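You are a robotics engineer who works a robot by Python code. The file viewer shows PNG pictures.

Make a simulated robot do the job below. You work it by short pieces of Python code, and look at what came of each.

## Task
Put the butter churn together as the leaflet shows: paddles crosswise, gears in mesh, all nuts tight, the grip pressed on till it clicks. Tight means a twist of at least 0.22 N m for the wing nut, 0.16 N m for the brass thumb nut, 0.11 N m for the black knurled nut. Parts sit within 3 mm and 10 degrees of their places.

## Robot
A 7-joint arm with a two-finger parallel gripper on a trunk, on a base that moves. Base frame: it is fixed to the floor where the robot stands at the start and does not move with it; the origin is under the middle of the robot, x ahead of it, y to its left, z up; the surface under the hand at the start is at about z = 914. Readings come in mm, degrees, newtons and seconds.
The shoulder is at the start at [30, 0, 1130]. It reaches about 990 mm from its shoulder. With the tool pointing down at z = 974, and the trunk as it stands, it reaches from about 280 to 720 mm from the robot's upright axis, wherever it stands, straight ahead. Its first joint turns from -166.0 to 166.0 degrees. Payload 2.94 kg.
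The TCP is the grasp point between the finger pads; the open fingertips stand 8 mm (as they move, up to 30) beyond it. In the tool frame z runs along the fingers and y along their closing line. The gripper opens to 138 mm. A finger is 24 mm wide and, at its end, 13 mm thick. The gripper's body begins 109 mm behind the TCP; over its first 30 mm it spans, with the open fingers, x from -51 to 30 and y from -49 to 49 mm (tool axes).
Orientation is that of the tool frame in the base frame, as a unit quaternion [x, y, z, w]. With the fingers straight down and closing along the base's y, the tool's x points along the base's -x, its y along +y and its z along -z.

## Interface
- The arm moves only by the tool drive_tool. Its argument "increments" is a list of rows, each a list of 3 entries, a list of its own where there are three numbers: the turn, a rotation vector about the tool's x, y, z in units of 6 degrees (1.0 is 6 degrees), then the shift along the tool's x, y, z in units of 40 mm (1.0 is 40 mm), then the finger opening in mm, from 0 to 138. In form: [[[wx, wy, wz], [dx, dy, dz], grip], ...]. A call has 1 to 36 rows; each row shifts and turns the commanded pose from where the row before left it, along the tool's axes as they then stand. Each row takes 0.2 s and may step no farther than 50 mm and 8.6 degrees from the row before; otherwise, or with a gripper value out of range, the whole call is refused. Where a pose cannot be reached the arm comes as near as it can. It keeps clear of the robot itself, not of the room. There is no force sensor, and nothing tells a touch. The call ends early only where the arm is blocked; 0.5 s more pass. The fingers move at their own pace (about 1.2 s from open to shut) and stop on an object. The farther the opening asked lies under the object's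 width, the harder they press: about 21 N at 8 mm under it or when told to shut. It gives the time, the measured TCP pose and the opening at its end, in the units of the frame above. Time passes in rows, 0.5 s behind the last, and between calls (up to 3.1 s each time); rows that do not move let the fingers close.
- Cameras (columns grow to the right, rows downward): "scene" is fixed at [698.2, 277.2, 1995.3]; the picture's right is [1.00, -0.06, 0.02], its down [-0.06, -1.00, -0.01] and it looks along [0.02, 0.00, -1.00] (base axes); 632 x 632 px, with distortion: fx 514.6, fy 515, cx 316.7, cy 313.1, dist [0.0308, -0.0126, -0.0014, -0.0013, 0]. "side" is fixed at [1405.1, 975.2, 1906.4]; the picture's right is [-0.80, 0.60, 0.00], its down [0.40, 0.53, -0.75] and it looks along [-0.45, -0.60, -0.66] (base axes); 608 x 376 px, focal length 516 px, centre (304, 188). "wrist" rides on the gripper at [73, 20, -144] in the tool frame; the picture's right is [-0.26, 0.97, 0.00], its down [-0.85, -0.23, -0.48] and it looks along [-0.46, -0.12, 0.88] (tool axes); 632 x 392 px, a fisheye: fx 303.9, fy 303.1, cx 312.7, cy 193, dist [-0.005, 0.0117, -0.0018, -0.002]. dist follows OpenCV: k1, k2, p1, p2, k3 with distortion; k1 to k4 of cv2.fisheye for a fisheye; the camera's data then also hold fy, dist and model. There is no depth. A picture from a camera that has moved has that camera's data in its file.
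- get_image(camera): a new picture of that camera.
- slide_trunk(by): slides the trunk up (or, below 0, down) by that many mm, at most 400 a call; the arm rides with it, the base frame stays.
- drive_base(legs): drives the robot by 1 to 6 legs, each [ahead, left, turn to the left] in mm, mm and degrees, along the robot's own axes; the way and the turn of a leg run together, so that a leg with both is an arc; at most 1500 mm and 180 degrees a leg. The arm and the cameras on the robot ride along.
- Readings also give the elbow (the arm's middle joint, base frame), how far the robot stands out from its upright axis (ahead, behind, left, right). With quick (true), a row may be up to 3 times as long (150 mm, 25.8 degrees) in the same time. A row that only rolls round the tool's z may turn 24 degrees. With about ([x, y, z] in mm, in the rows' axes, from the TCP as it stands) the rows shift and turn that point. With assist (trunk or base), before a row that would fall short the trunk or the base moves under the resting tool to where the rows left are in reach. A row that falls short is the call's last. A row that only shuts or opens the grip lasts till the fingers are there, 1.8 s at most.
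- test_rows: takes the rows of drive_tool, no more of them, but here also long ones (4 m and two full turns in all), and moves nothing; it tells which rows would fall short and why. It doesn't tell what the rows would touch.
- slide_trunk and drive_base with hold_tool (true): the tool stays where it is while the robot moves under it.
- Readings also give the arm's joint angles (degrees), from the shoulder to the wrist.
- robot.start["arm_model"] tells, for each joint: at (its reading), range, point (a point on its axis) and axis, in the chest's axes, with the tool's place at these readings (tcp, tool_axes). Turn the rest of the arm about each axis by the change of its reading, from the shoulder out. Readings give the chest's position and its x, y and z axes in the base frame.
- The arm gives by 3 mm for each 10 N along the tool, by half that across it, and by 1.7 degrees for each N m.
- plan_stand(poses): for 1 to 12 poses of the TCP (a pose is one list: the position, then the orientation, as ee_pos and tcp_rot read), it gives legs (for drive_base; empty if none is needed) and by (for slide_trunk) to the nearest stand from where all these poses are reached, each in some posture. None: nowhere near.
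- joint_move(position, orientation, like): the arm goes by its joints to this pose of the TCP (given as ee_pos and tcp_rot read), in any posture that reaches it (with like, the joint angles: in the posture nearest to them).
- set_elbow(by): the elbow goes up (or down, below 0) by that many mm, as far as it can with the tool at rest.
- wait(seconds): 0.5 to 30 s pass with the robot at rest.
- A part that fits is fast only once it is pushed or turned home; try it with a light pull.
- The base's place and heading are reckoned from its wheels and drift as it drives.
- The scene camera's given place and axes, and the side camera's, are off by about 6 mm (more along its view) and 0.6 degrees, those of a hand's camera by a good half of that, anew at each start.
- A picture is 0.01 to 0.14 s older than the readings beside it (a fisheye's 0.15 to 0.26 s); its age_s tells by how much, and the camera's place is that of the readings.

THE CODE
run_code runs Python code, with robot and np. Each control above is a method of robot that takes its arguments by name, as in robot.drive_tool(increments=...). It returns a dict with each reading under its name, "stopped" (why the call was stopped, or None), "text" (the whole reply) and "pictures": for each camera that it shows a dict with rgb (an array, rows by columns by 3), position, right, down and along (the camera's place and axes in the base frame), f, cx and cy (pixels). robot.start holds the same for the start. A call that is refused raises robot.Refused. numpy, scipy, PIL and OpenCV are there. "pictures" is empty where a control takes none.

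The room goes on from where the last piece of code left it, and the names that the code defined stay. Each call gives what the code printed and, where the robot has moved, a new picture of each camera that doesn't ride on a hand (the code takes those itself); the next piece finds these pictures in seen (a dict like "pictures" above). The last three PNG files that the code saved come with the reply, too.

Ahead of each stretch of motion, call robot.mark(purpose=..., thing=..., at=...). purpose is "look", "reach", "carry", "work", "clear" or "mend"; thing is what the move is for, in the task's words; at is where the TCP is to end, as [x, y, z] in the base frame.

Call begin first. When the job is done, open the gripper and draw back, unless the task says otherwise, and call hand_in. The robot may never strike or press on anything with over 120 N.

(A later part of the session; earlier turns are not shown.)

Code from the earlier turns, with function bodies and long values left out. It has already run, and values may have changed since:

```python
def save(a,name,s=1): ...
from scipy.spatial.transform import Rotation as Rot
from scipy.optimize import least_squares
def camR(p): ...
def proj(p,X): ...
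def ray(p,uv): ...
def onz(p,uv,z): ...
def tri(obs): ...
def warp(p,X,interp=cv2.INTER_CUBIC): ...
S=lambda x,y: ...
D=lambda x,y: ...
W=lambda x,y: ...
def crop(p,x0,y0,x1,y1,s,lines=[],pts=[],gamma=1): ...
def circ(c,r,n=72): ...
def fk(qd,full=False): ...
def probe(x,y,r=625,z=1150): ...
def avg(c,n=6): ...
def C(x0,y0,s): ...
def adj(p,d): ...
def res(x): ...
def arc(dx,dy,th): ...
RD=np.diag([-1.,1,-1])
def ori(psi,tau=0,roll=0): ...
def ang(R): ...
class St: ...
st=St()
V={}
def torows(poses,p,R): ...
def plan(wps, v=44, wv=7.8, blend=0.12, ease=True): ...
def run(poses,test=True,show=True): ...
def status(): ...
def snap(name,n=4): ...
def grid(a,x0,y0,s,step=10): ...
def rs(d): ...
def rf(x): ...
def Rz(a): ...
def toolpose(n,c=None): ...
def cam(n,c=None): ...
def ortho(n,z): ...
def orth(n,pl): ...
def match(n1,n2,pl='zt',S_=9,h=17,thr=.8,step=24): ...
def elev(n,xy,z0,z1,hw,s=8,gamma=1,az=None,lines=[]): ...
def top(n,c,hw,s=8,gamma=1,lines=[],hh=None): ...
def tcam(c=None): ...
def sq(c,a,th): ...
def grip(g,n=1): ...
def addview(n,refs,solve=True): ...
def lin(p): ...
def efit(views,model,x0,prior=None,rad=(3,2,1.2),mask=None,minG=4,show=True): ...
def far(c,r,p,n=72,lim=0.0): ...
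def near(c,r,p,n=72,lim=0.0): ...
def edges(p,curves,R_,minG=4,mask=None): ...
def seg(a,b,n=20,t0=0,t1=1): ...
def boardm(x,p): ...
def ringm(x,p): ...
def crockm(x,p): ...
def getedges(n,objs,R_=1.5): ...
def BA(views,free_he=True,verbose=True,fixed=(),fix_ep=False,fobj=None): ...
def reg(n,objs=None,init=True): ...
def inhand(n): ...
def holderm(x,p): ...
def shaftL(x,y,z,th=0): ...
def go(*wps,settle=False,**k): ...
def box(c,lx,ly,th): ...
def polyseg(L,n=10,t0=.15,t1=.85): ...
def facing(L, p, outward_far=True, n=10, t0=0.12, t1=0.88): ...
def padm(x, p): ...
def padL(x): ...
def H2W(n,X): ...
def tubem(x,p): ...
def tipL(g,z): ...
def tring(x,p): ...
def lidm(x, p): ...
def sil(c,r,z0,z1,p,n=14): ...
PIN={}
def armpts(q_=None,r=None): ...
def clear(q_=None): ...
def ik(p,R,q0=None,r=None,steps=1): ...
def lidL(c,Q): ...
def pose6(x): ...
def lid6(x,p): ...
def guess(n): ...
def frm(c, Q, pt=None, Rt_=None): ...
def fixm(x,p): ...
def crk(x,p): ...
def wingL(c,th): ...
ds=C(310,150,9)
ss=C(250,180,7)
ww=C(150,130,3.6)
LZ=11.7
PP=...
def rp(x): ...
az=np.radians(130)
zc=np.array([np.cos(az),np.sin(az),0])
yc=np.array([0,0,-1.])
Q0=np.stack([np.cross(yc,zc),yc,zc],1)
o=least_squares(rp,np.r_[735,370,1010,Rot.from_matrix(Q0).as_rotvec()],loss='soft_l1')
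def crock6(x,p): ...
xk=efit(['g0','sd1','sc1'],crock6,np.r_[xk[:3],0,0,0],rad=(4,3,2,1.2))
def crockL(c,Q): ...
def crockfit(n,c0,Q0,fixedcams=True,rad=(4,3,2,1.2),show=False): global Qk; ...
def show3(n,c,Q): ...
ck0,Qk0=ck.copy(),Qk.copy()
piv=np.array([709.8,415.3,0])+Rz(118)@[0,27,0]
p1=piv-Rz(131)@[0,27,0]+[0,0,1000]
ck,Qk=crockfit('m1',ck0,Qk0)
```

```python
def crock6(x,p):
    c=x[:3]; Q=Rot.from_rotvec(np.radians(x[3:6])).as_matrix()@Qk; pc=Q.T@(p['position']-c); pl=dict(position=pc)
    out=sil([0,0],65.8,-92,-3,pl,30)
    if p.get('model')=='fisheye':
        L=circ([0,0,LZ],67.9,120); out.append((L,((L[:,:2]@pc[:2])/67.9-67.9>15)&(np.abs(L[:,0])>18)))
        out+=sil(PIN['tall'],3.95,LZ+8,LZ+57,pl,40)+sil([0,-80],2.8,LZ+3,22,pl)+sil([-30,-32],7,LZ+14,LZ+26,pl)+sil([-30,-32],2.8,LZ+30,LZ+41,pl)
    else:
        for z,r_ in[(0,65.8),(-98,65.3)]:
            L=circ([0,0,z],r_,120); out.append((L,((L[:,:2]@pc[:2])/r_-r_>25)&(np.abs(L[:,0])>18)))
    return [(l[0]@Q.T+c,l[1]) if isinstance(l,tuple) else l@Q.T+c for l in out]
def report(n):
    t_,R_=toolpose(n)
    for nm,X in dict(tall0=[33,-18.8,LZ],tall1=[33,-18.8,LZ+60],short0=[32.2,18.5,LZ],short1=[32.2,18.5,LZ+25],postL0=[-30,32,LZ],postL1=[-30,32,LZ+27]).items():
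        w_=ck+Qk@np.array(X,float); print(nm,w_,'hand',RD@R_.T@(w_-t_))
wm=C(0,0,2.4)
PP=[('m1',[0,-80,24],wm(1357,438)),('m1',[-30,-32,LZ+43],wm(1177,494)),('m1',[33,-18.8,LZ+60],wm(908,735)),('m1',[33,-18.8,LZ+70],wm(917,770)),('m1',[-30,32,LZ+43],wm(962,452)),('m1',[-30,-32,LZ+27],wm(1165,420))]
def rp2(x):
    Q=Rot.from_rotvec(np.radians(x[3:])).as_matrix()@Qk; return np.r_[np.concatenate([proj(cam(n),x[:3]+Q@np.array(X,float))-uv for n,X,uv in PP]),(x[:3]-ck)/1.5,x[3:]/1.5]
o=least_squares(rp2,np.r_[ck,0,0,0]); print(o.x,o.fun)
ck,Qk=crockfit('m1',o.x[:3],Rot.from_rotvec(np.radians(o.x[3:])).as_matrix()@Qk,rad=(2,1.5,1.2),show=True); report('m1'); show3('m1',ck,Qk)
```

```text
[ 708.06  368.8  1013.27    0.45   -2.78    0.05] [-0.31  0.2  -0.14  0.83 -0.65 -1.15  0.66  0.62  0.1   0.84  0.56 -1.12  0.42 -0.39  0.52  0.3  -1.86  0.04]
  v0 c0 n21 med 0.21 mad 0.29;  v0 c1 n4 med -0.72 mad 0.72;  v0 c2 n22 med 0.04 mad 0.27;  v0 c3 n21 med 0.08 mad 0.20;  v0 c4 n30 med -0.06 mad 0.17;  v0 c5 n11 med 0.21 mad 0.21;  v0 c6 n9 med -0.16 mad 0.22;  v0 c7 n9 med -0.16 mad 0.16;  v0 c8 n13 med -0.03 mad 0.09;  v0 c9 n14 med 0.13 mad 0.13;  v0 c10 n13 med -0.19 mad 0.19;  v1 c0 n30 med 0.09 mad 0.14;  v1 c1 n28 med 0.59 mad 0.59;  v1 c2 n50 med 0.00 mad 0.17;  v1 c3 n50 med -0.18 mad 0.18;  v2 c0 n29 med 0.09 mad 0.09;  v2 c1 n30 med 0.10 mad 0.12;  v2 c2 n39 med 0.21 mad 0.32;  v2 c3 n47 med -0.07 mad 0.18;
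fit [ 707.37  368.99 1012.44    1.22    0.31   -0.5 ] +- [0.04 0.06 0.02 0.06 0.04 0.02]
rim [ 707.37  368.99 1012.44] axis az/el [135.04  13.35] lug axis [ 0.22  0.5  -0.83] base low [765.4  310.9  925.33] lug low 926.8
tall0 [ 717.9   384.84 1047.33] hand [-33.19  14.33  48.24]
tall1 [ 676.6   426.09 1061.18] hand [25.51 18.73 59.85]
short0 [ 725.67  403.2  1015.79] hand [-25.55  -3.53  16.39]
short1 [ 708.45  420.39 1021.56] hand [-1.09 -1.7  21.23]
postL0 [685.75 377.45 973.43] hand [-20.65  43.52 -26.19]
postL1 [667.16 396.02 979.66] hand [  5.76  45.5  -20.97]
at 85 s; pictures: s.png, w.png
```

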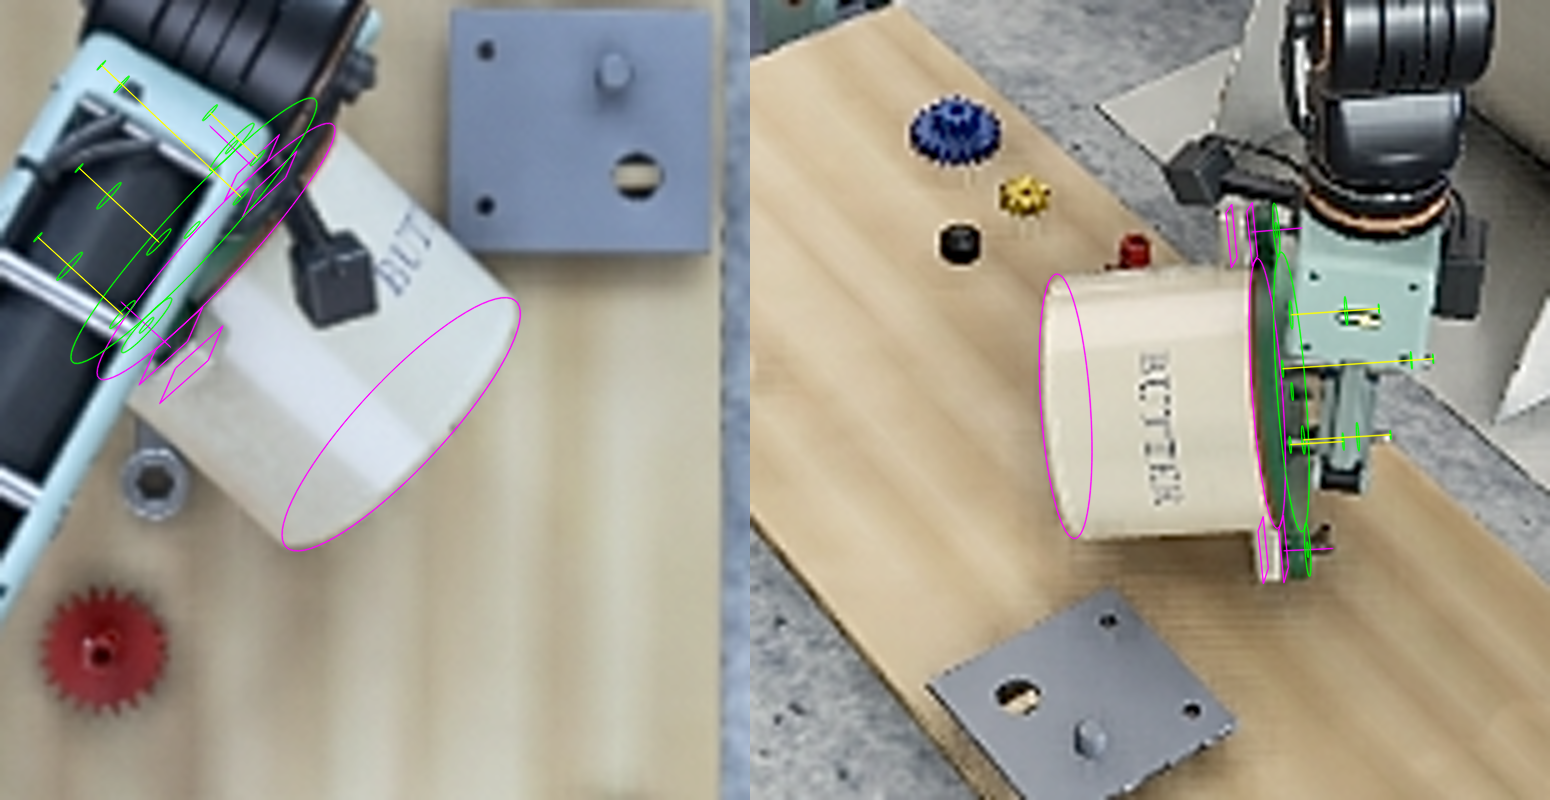

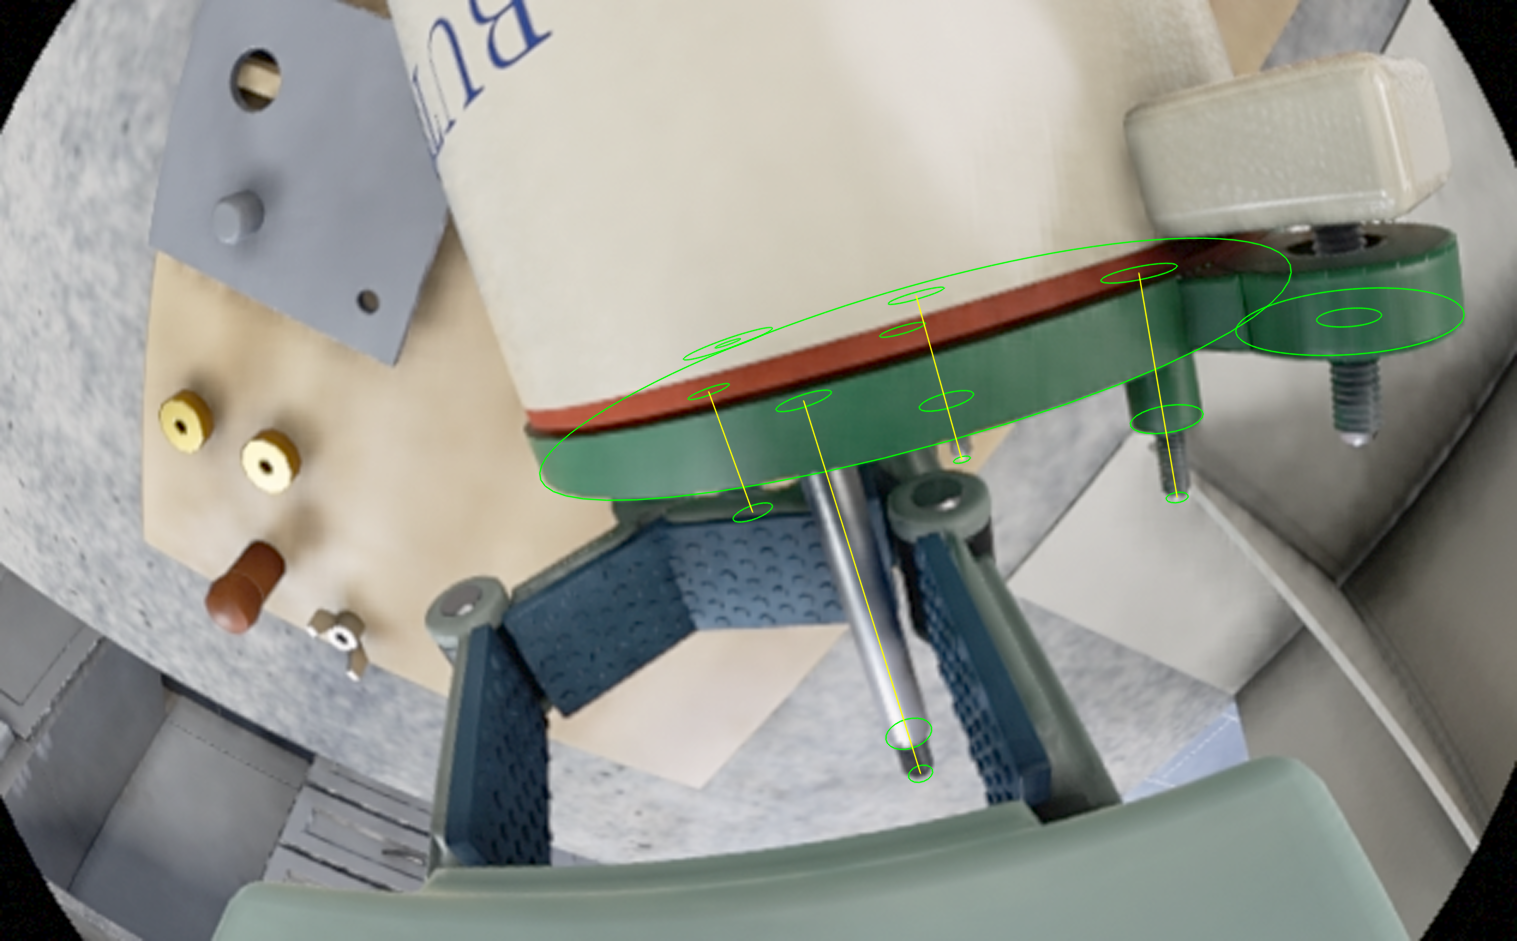

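```python
lf=np.array([-.707,-.707,0]); fw=np.array([-.707,.707,0]); up=np.array([0,0,1.]); p0=st.p.copy()
robot.mark(purpose='mend',thing='crock',at=[699.5,403.2,1067])
go((p0+7.5*lf+9*up-1*fw,ori(133,3),42,4),(p0+12*lf+20*up-2*fw,ori(135,5),42,4),(p0+13*lf+36*up-4*fw,ori(135,8),42,4),wv=2.5,settle=True)
p=snap('m2'); reg('m2',['board'])
ck,Qk=crockfit('m2',ck,Qk,rad=(4,3,2,1.2)); report('m2'); show3('m2',ck,Qk)
```

```text
t 88.6 cmd [ 699.97  408.32 1036.  ] [135.   8.   0.] | meas-cmd [-1.97  1.58  0.1 ] [0.19 0.36 0.1 ] gap 44.0 q [21.2, 64.3, -17.2, 41.0, 24.5, 75.0, -83.1] up 3.0
m2 cam in cmd tool [  73.81   20.08 -144.68]
m2 {'sc': 93, 'a1': 14, 'a2': 6, 'a3': 11} m2 true-cmd [-1.1  -0.38  0.86] [0.29 0.28 0.02]
rim [ 709.35  369.39 1012.63] axis az/el [134.78  14.34] lug axis [ 0.24  0.53 -0.82] base low [765.8  311.87 924.12] lug low 928.3
tall0 [ 719.77  383.97 1048.1 ] hand [-29.73   2.18  15.76]
tall1 [ 678.82  425.24 1062.96] hand [29.95  1.93 21.96]
short0 [ 728.    403.26 1017.24] hand [-26.52 -17.28 -15.91]
short1 [ 710.94  420.45 1023.43] hand [ -1.65 -17.38 -13.33]
postL0 [688.15 379.37 973.75] hand [-21.69  27.8  -60.59]
postL1 [669.72 397.93 980.43] hand [  5.16  27.69 -57.8 ]
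at 89 s; pictures: scene, side, s.png, w.png
```

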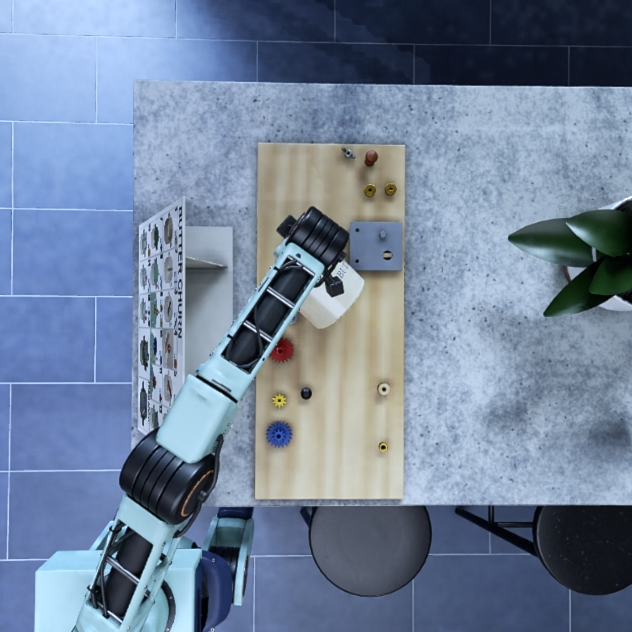

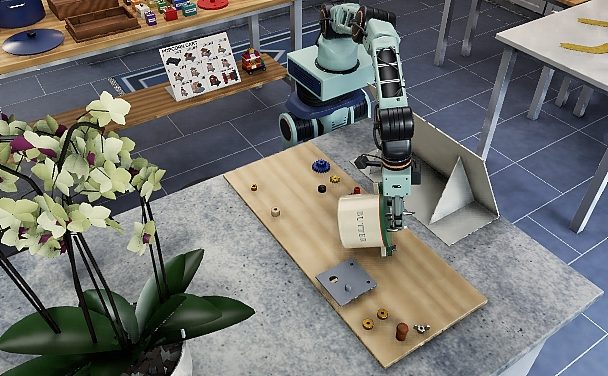

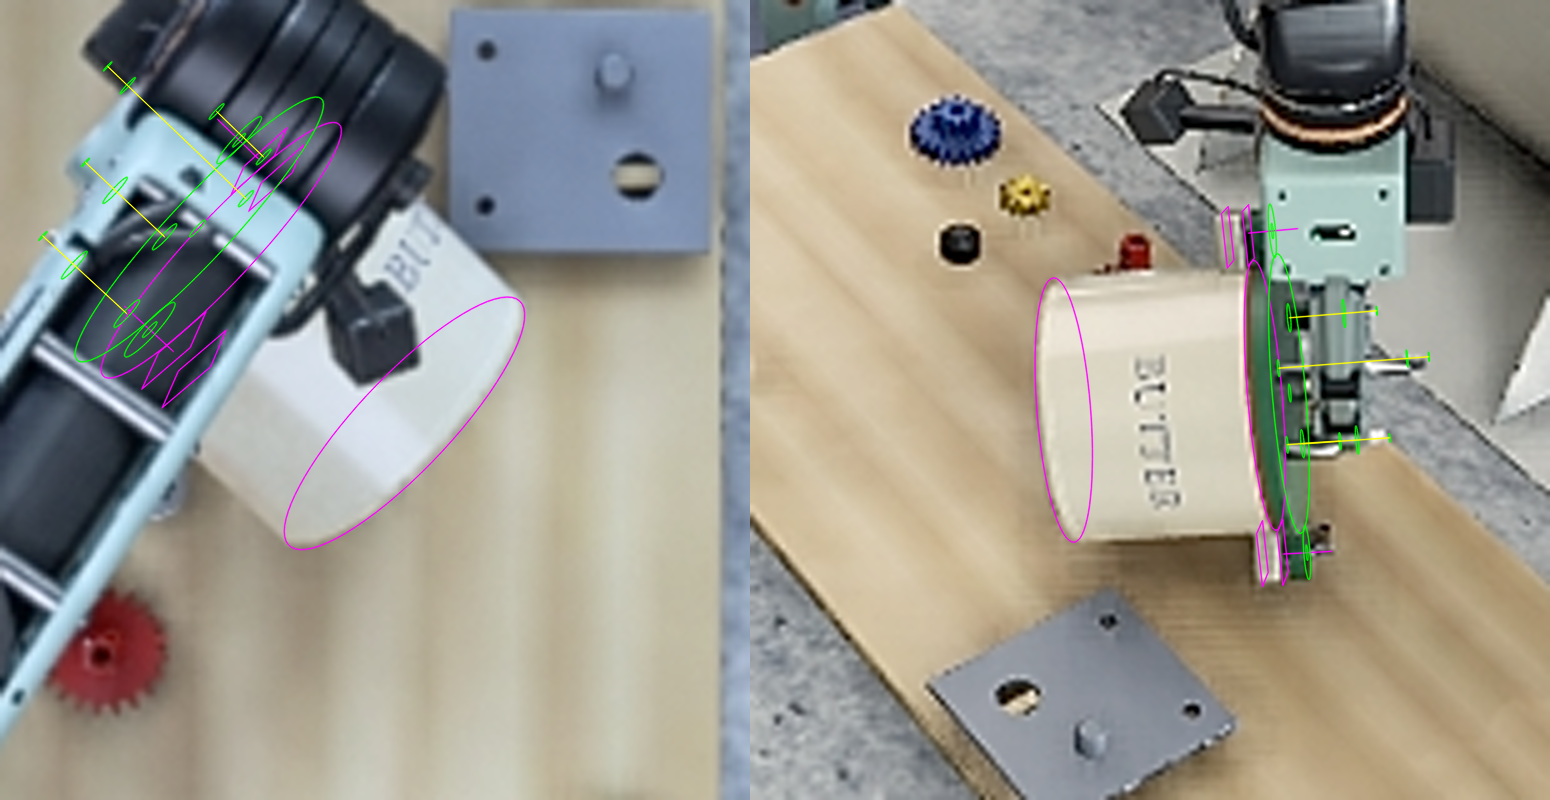

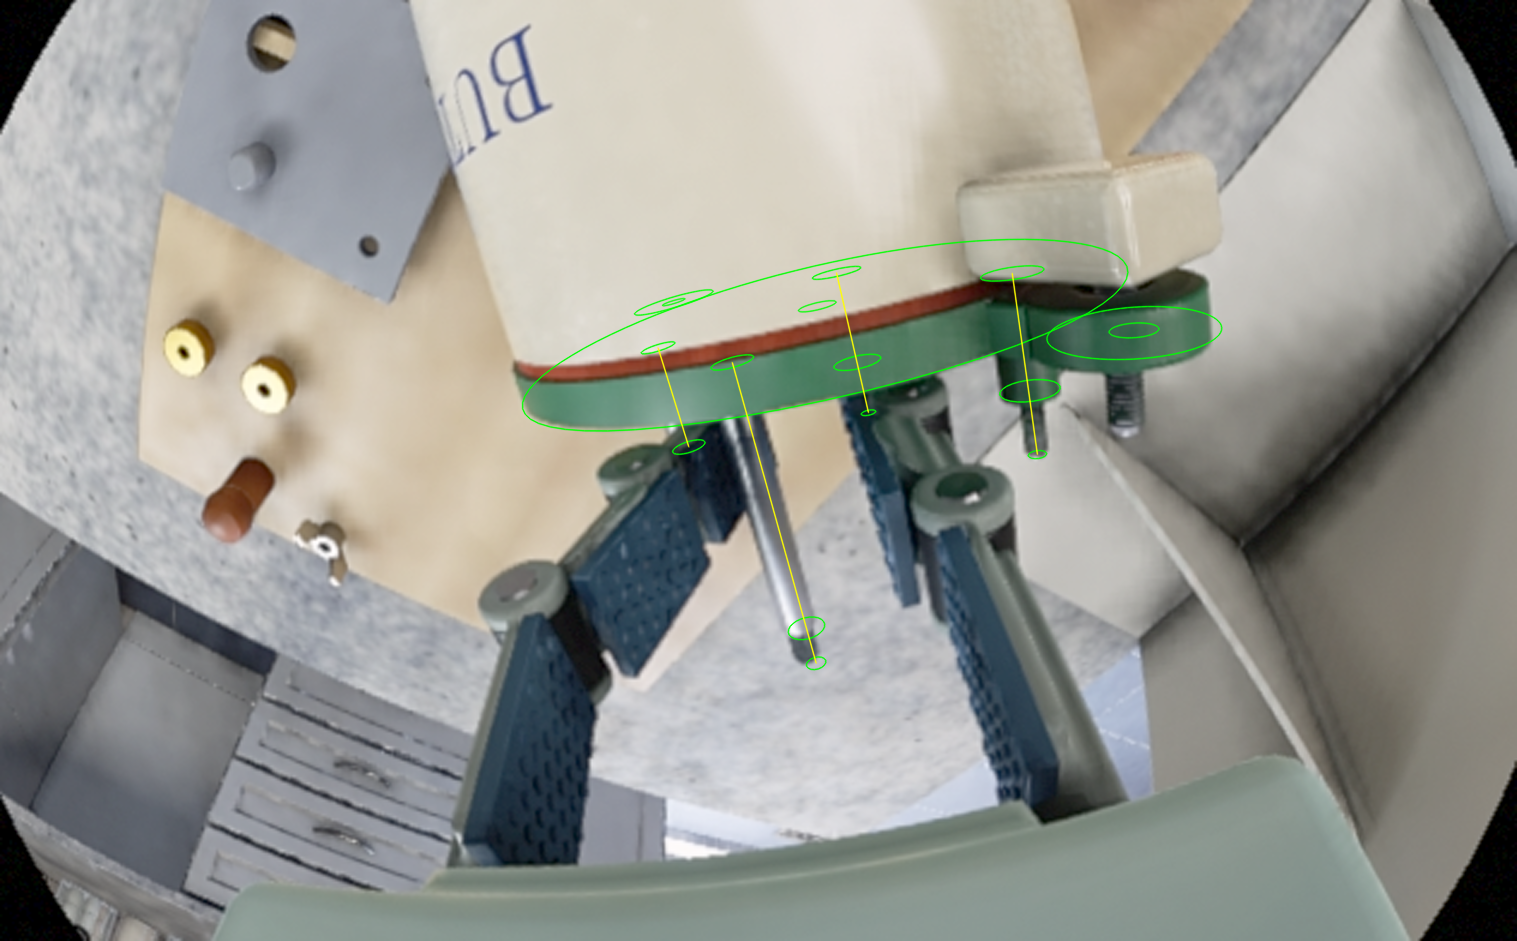

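```python
go((st.p+[.3,-.5,3],ori(135,8.5),20,3),([703.4,403.4,1067],ori(135,14),16,6),wv=2.5)
grip(0)
st.last=robot.wait(seconds=.5)
p=snap('m3'); reg('m3',['board'])
Qi=Qk@Rz(2)
ck,Qk=crockfit('m3',ck,Qi,rad=(4,3,2,1.2),show=True); report('m3'); show3('m3',ck,Qk)
```

```text
t 90.5 cmd [ 703.4  403.4 1067. ] [135.  14.   0.] | meas-cmd [-1.8  1.5 -1.3] [-0.26  0.16  0.02] gap 15.9 q [24.4, 60.9, -14.5, 43.2, 27.2, 75.8, -86.1] up 3.0
t 91.0 cmd [ 703.4  403.4 1067. ] [135.  14.   0.] | meas-cmd [-1.5  0.7 -1.8] [-0.27  0.16 -0.09] gap 7.5 q [24.5, 60.7, -14.5, 43.6, 27.2, 75.7, -86.2] up 3.0
m3 cam in cmd tool [  72.13   20.51 -142.69]
m3 {'sc': 75, 'a1': 5, 'a2': 5, 'a3': 9} m3 true-cmd [-0.39 -0.89 -0.56] [-0.26  0.11 -0.02]
  v0 c0 n24 med 0.07 mad 0.24;  v0 c1 n1 med 0.10 mad 0.10;  v0 c2 n29 med -0.13 mad 0.23;  v0 c3 n37 med -0.22 mad 0.22;  v0 c4 n22 med 0.34 mad 0.56;  v0 c5 n8 med 0.27 mad 0.27;  v0 c6 n9 med 0.08 mad 0.08;  v0 c7 n6 med 0.14 mad 0.19;  v0 c9 n14 med 0.34 mad 0.38;  v0 c10 n14 med -0.04 mad 0.10;  v1 c0 n30 med -0.40 mad 0.40;  v1 c1 n25 med -0.08 mad 0.28;  v1 c2 n50 med -0.01 mad 0.13;  v1 c3 n50 med -0.15 mad 0.22;  v2 c0 n29 med -0.07 mad 0.57;  v2 c1 n14 med -0.39 mad 0.44;  v2 c2 n28 med -0.39 mad 0.52;  v2 c3 n45 med -0.01 mad 0.26;
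fit [ 708.19  369.44 1011.02   -0.37   -1.01    0.11] +- [0.05 0.07 0.06 0.08 0.06 0.04]
rim [ 708.19  369.44 1011.02] axis az/el [135.    13.36] lug axis [ 0.23  0.5  -0.83] base low [766.3  311.46 923.9 ] lug low 925.5
tall0 [ 718.68  385.2  1045.97] hand [-27.55   1.06 -14.29]
tall1 [ 677.4   426.48 1059.83] hand [ 32.45   1.14 -14.84]
short0 [ 726.52  403.62 1014.48] hand [-27.82 -17.65 -46.57]
short1 [ 709.32  420.82 1020.26] hand [ -2.82 -17.62 -46.8 ]
postL0 [686.64 378.01 972.  ] hand [-28.29  28.46 -90.43]
postL1 [668.07 396.59 978.23] hand [ -1.29  28.5  -90.68]
at 92 s; pictures: scene, side, s.png, w.png
```

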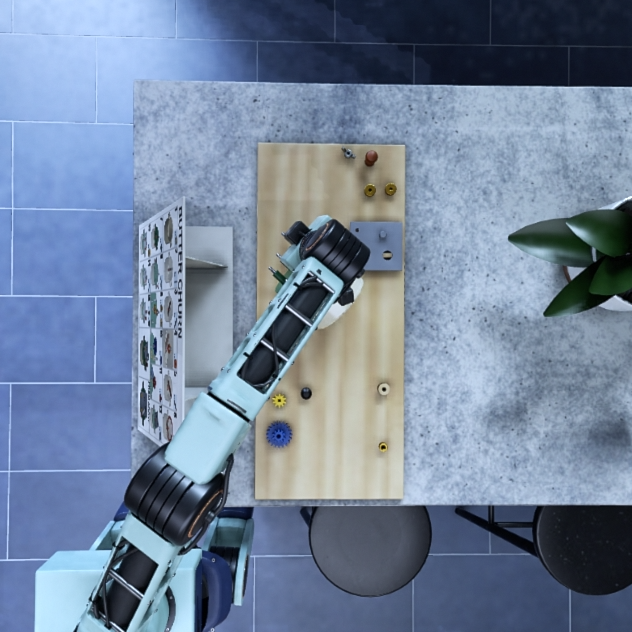

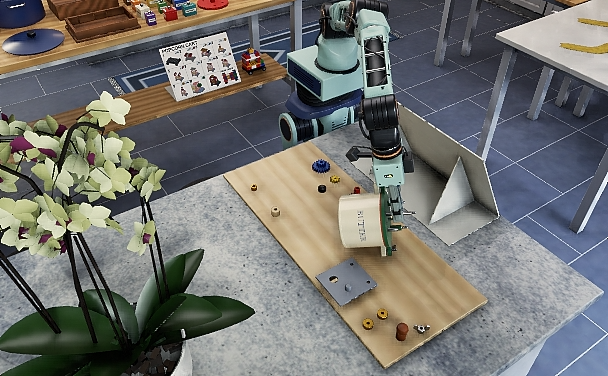

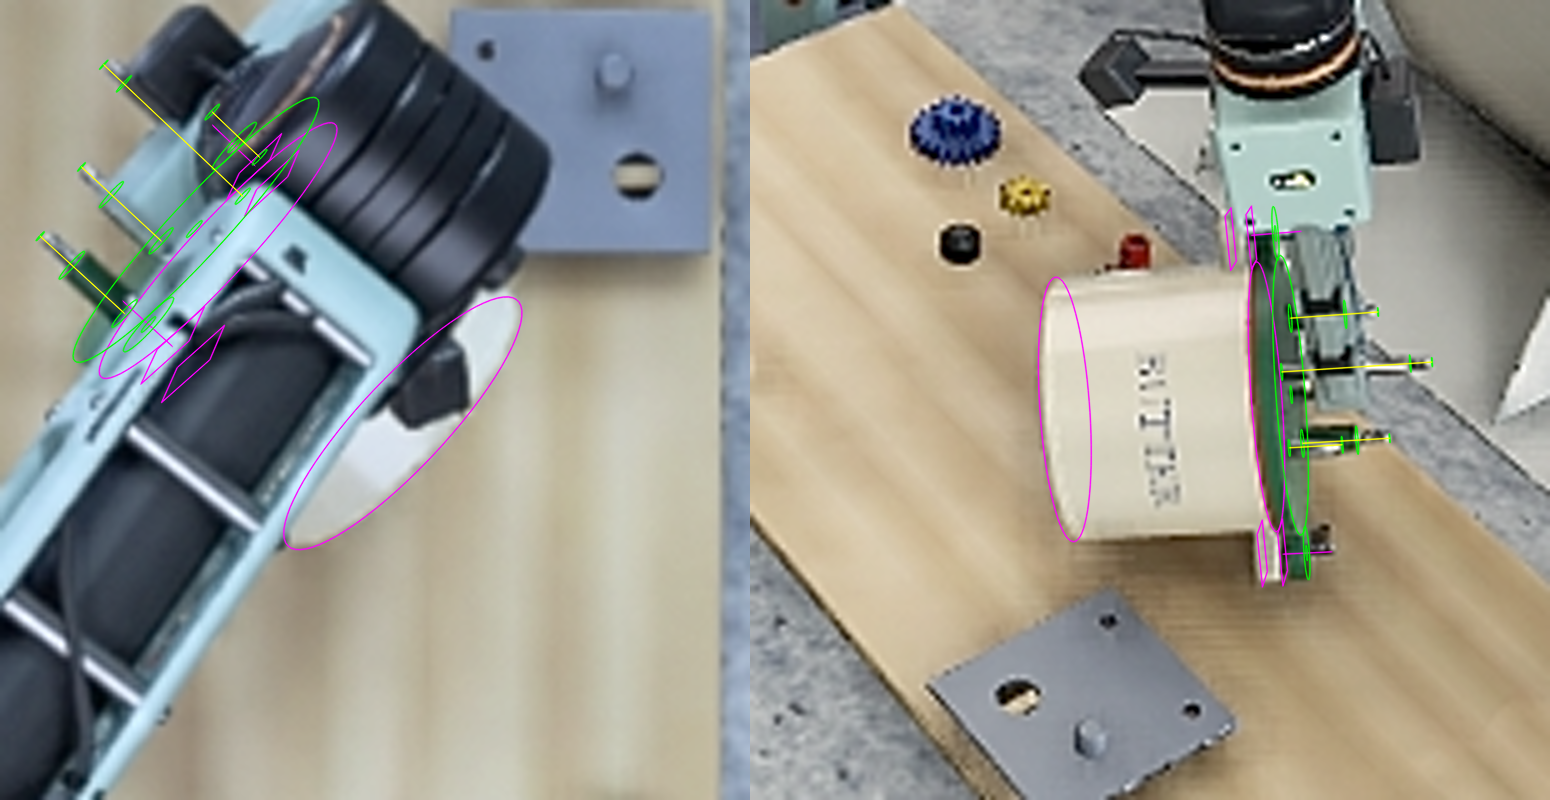

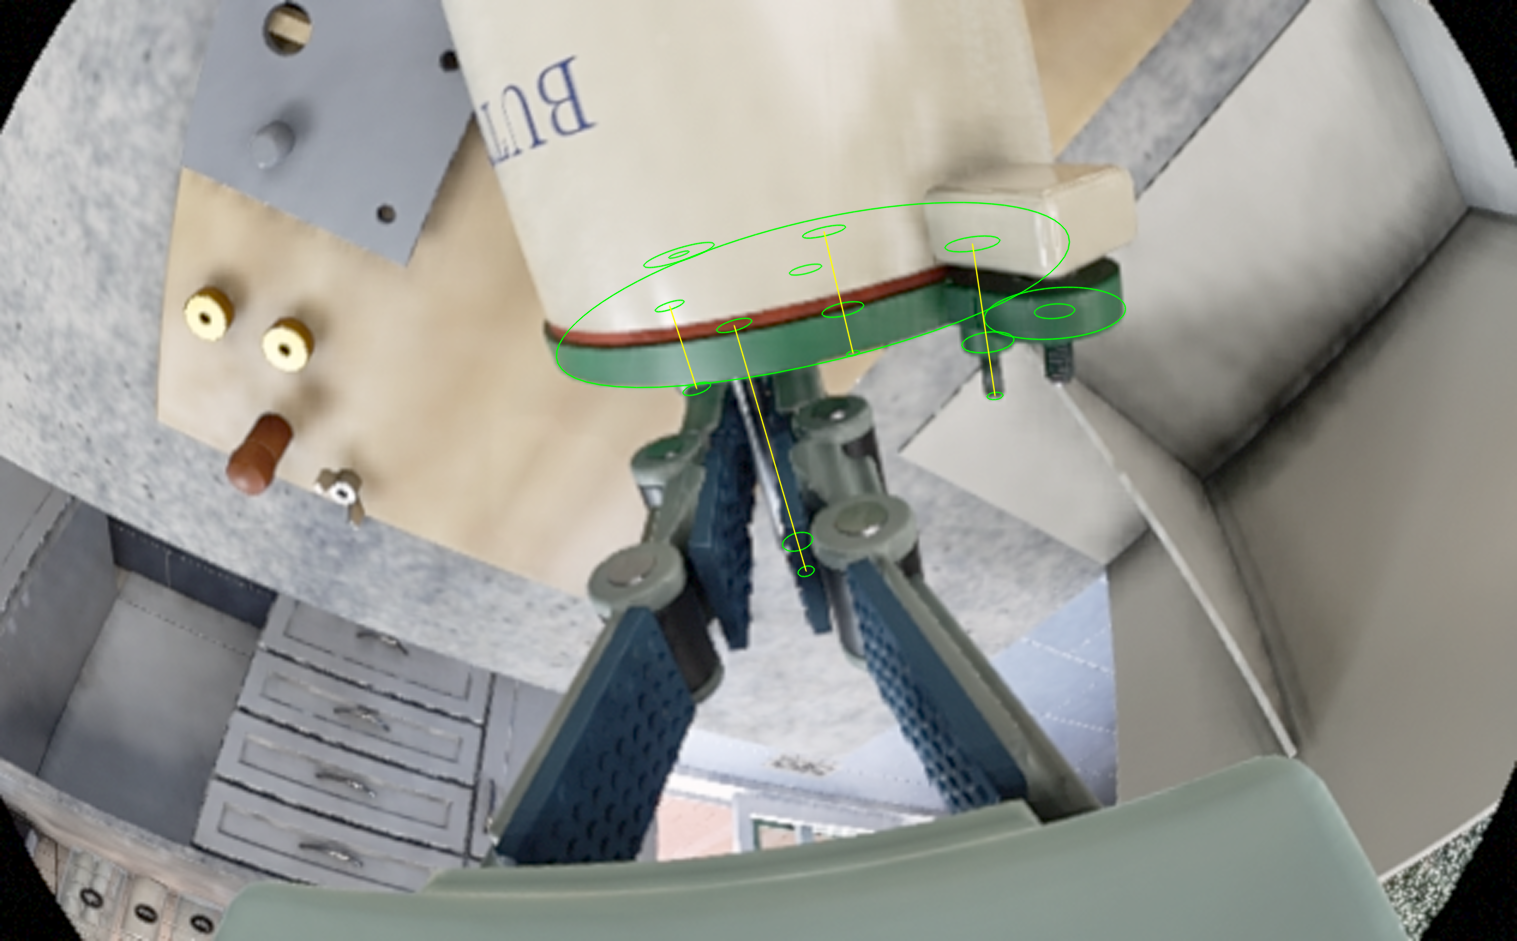

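```python
A_=np.array([765.9,311.3,925.3]); e0=13.5; pG,RG=st.p.copy(),st.R.copy(); ckG=np.array([707.9,369.3,1012.]); QkG=Qk.copy()
hinge=np.array([np.cos(np.radians(45)),np.sin(np.radians(45)),0])
def Trot(e):
    yaw=-20*np.clip((e-18)/(85-18),0,1); return Rz(yaw)@Rot.from_rotvec(hinge*np.radians(e-e0)).as_matrix()
print((Trot(90)@QkG).T, A_+Trot(90)@(ckG-A_))
def hand_at(e,push=.7):
    T=Trot(e); return A_+T@(pG-A_)-push*(T@QkG[:,2]),T@RG,0
full=[hand_at(e) for e in np.linspace(16,90,30)]
print(robot.test_rows(increments=torows(full,st.p,st.R))['text'])
qq=None
for h in full[::4]+[full[-1]]:
    qq=ik(h[0],h[1],qq); print(h[0],qq.round(0),armpts(qq)[0][[3,5]].round(0).tolist())
```

```text
[[ 0.99 -0.11  0.  ]
 [ 0.11  0.99 -0.  ]
 [-0.    0.    1.  ]] [ 793.44  252.25 1025.3 ]
every row is in reach
[ 708.32  398.48 1071.44] [ 26.  59. -13.  45.  29.  75. -88.] [[549.0, 70.0, 1383.0], [763.0, 344.0, 1332.0]]
[ 730.71  380.59 1087.27] [ 34.  56.  -9.  51.  36.  73. -95.] [[577.0, 40.0, 1401.0], [813.0, 291.0, 1330.0]]
[ 753.45  359.3  1097.97] [  42.   54.   -4.   57.   43.   72. -102.] [[604.0, 9.0, 1410.0], [857.0, 233.0, 1315.0]]
[ 774.62  334.72 1103.2 ] [  50.   54.   -0.   62.   50.   72. -110.] [[630.0, -23.0, 1412.0], [893.0, 174.0, 1288.0]]
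[ 793.33  307.72 1102.8 ] [  58.   55.    4.   67.   58.   73. -118.] [[655.0, -55.0, 1406.0], [919.0, 117.0, 1250.0]]
[ 808.86  279.38 1096.79] [  65.   58.    8.   71.   64.   76. -126.] [[680.0, -86.0, 1390.0], [936.0, 62.0, 1201.0]]
[ 820.69  250.83 1085.35] [  71.   63.   11.   73.   69.   79. -134.] [[702.0, -116.0, 1364.0], [943.0, 15.0, 1143.0]]
[ 829.66  224.09 1068.84] [  77.   69.   14.   73.   73.   85. -140.] [[723.0, -141.0, 1324.0], [945.0, -22.0, 1079.0]]
[ 832.32  218.4  1063.98] [  77.   72.   14.   71.   73.   87. -140.] [[727.0, -145.0, 1310.0], [947.0, -28.0, 1062.0]]
at 92 s; pictures: scene, side
```

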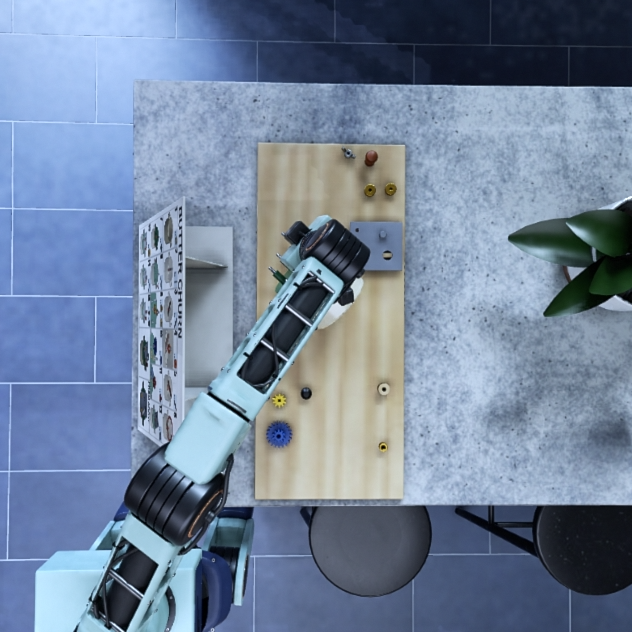

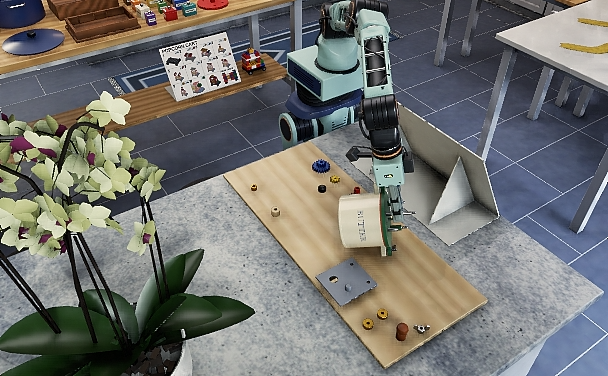

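```python
def ease(a,b,n): t=np.arange(1,n+1)/n; return a+(b-a)*(3*t*t-2*t**3)
robot.mark(purpose='mend',thing='crock',at=[832,218,1064])
run([hand_at(e,.7*min(1,(e-e0)/4)) for e in ease(e0,40,13)]+[hand_at(40)])
p=snap('m4'); reg('m4',['board'])
T=Trot(40); ck,Qk=crockfit('m4',A_+T@(ckG-A_),T@QkG,rad=(4,3,2,1.2)); print('planned rim',A_+T@(ckG-A_)); report('m4'); show3('m4',ck,Qk)
```

```text
t 94.8 cmd [ 761.12  351.   1100.44] [128.43  40.5    0.  ] | meas-cmd [-0.32  1.9  -1.74] [-0.02 -0.08 -0.11] gap 7.5 q [44.8, 54.1, -2.3, 59.1, 45.1, 71.6, -104.5] up 3.0
m4 cam in cmd tool [  73.62   19.69 -143.7 ]
m4 {'sc': 49, 'a1': 10, 'a2': 6, 'a3': 14} m4 true-cmd [ 0.91 -0.87 -0.16] [ 0.01  0.01 -0.17]
rim [ 746.23  338.07 1039.26] axis az/el [128.83  40.45] lug axis [ 0.07  0.76 -0.64] base low [767.51 312.32 924.3 ] lug low 968.3
planned rim [ 744.32  338.5  1039.49]
tall0 [ 768.17  339.21 1072.38] hand [-27.54   1.94 -13.17]
tall1 [ 739.54  374.77 1111.31] hand [ 32.46   2.39 -13.23]
short0 [ 770.21  367.45 1048.08] hand [-27.42 -17.15 -45.23]
short1 [ 758.28  382.26 1064.3 ] hand [ -2.42 -16.96 -45.25]
postL0 [ 716.73  361.64 1014.06] hand [-27.8   28.44 -89.64]
postL1 [ 703.85  377.64 1031.58] hand [ -0.8   28.64 -89.67]
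at 95 s; pictures: scene, side, s.png, w.png
```

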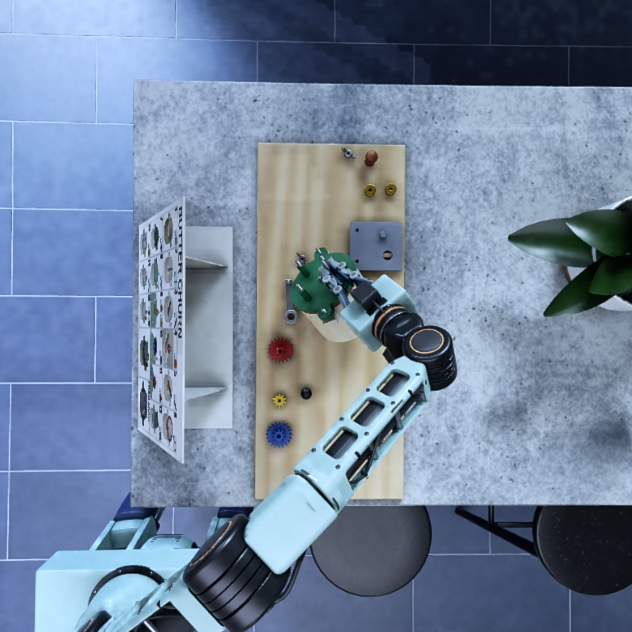

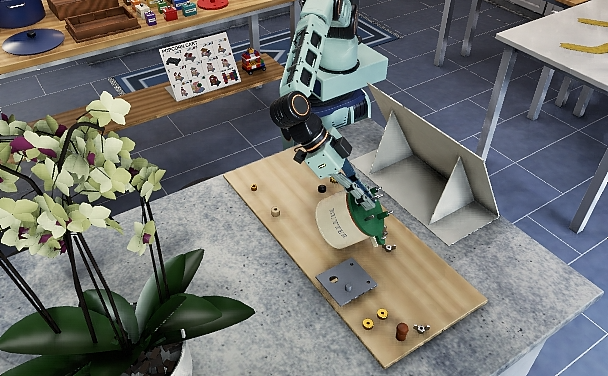

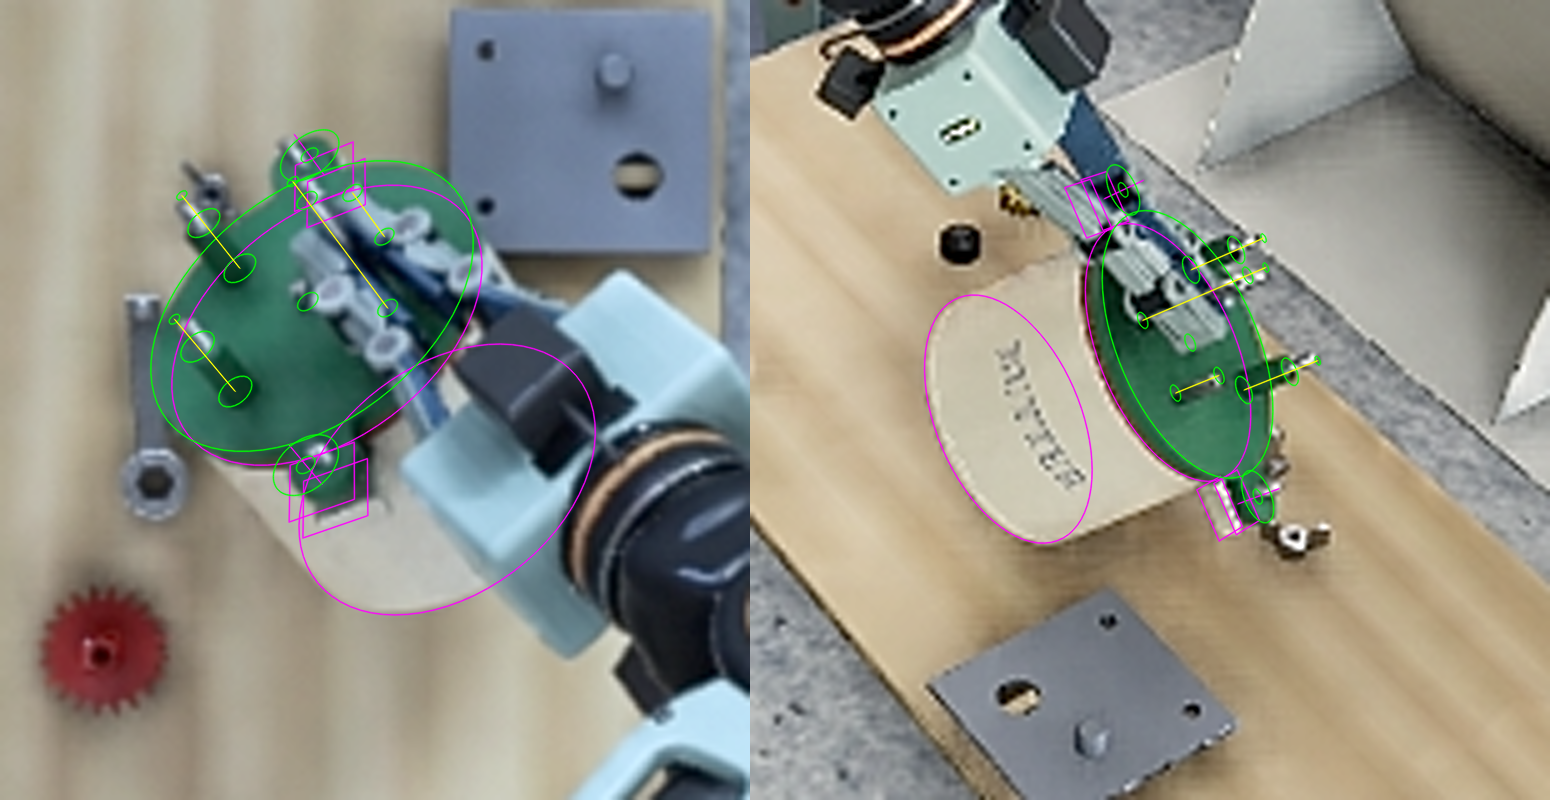

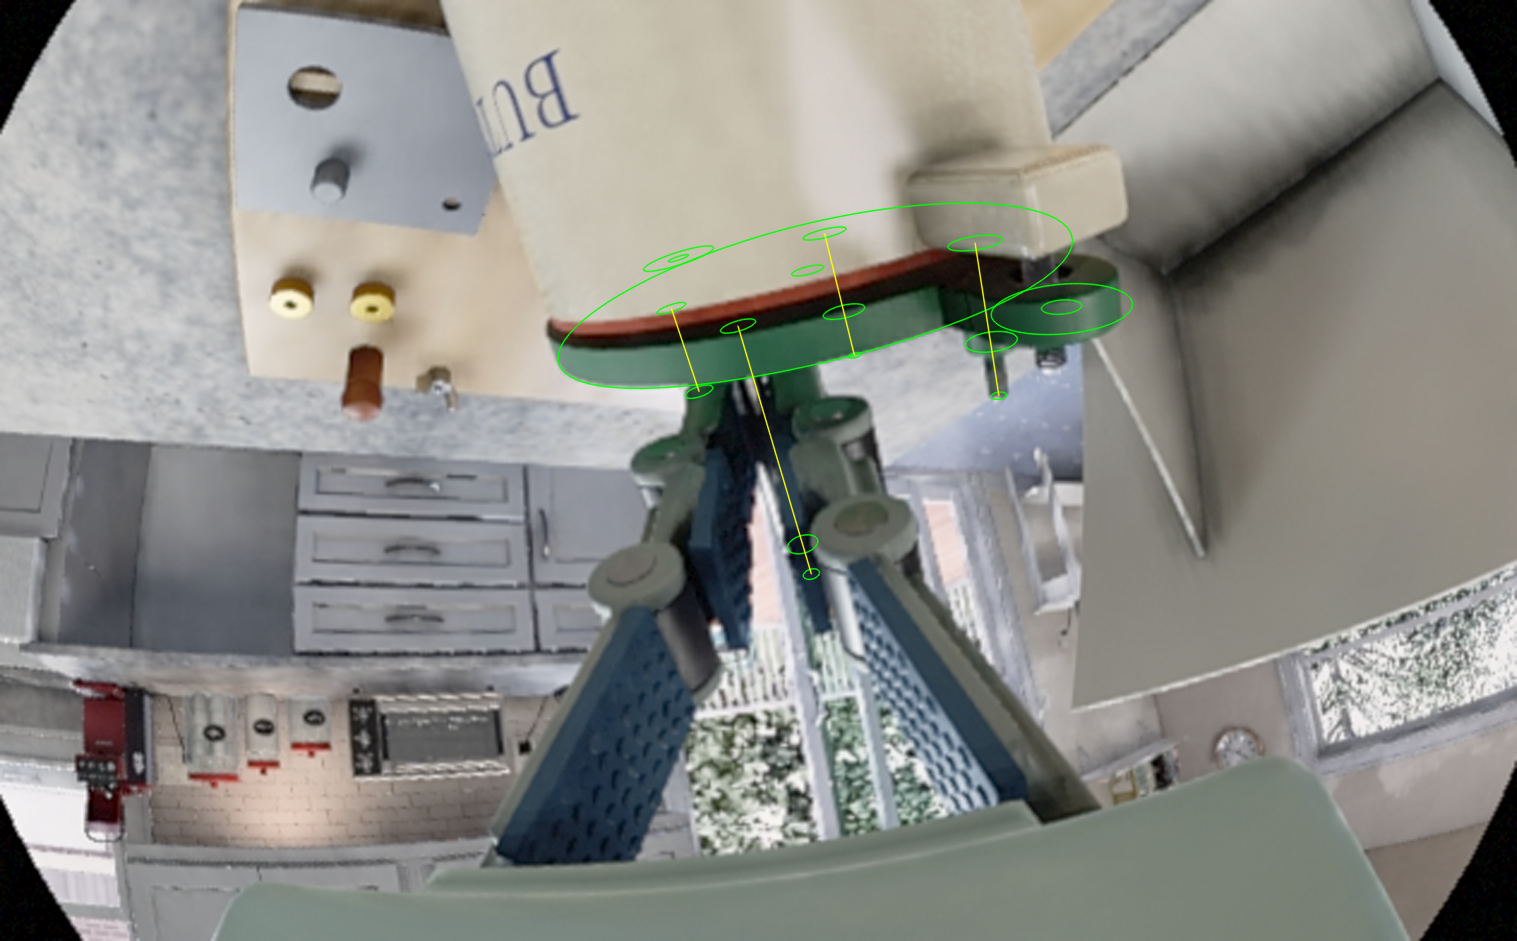

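```python
Qref=Qk.copy()
def body(x,p):
    c=x[:3]; Q=Rot.from_rotvec(np.radians(x[3:6])).as_matrix()@Qref; pc=Q.T@(p['position']-c); pl=dict(position=pc)
    out=sil([0,0],65.8,-92,-3,pl,30); L=circ([0,0,0],65.8,120); out.append((L,((L[:,:2]@pc[:2])/65.8-65.8>15)&(np.abs(L[:,0])>18)))
    if p.get('model')!='fisheye':
        L=circ([0,0,-98.5],65.0,120); out.append((L,((L[:,:2]@pc[:2])/65-65>25)))
    else: out+=sil([0,-80],2.8,1,5,pl,6)
    return [(l[0]@Q.T+c,l[1]) if isinstance(l,tuple) else l@Q.T+c for l in out]
def desc(x):
    Q=Rot.from_rotvec(np.radians(x[3:6])).as_matrix()@Qref; print(x[:3],'az/el',np.degrees([np.arctan2(Q[1,2],Q[0,2]),np.arcsin(Q[2,2])]),'y',Q[:,1]); return x[:3],Q
cb,Qb=desc(efit(['m4','sd1','sc1'],body,np.r_[ck-2.5*Qk[:,2],0,0,0],prior=[5,5,5,2,2,2],rad=(4,3,2,1.2)))
def lidonly(x,p):
    c=x[:3]; Q=Rot.from_rotvec(np.radians(x[3:6])).as_matrix()@Qref; e=Rot.from_matrix(Q).as_euler('ZYX',degrees=True); return lid6(np.r_[c+Q@[0,0,LZ],e],p)[:(6 if p.get('model')!='fisheye' else 0)]+([l[0] if isinstance(l,tuple) else l for l in []])
cl_,Ql_=desc(efit(['sd1','sc1'],lidonly,np.r_[ck,0,0,0],prior=[5,5,5,3,3,3],rad=(3,2,1.2)))
for nm,X in[('upper',[0,-66,0]),('lower',[0,66,0])]: print(nm,'gap',Qb[:,2]@(cl_+Ql_@X-cb-Qb@X))
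a=crop(cam('sd1'),305,180,405,265,9,gamma=.8); b=crop(cam('m4'),215,45,485,185,4,gamma=.7,lines=crockL(cb,Qb)[:8]); save(a,'d.png'); save(b,'w.png')
```

```text
v0 c0 n23 med 0.05 mad 0.16;  v0 c1 n7 med -1.03 mad 1.14;  v0 c2 n28 med 0.07 mad 0.18;  v0 c3 n5 med 0.14 mad 0.61;  v0 c4 n4 med -0.19 mad 0.44;  v1 c0 n29 med 0.05 mad 0.18;  v1 c1 n27 med 0.05 mad 0.19;  v1 c2 n49 med 0.09 mad 0.18;  v1 c3 n58 med -0.19 mad 0.30;  v2 c0 n20 med 0.31 mad 0.31;  v2 c1 n27 med 0.18 mad 0.18;  v2 c2 n39 med 0.11 mad 0.31;  v2 c3 n39 med -0.03 mad 0.21;
fit [ 747.03  337.25 1039.21    1.56    0.47   -0.48] +- [0.05 0.07 0.11 0.07 0.09 0.09]
[ 747.03  337.25 1039.21] az/el [128.89  41.96] y [ 0.07  0.78 -0.62]
  v0 c0 n52 med 0.03 mad 0.16;  v0 c2 n13 med -0.14 mad 0.14;  v0 c3 n14 med 0.23 mad 0.31;  v0 c4 n11 med -0.07 mad 0.18;  v0 c5 n4 med 0.43 mad 0.43;  v1 c0 n72 med -0.07 mad 0.14;  v1 c1 n9 med 0.14 mad 0.14;  v1 c2 n14 med -0.37 mad 0.44;  v1 c3 n9 med 0.19 mad 0.61;  v1 c4 n22 med 0.08 mad 0.13;  v1 c5 n4 med 0.06 mad 0.08;
fit [ 746.97  337.49 1039.92   -2.01    2.26    2.4 ] +- [0.14 0.16 0.39 0.23 0.18 0.18]
[ 746.97  337.49 1039.92] az/el [128.66  40.3 ] y [ 0.02  0.74 -0.67]
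upper gap 2.4242201677769777
lower gap -1.138134352825825
at 95 s; pictures: d.png, w.png
```

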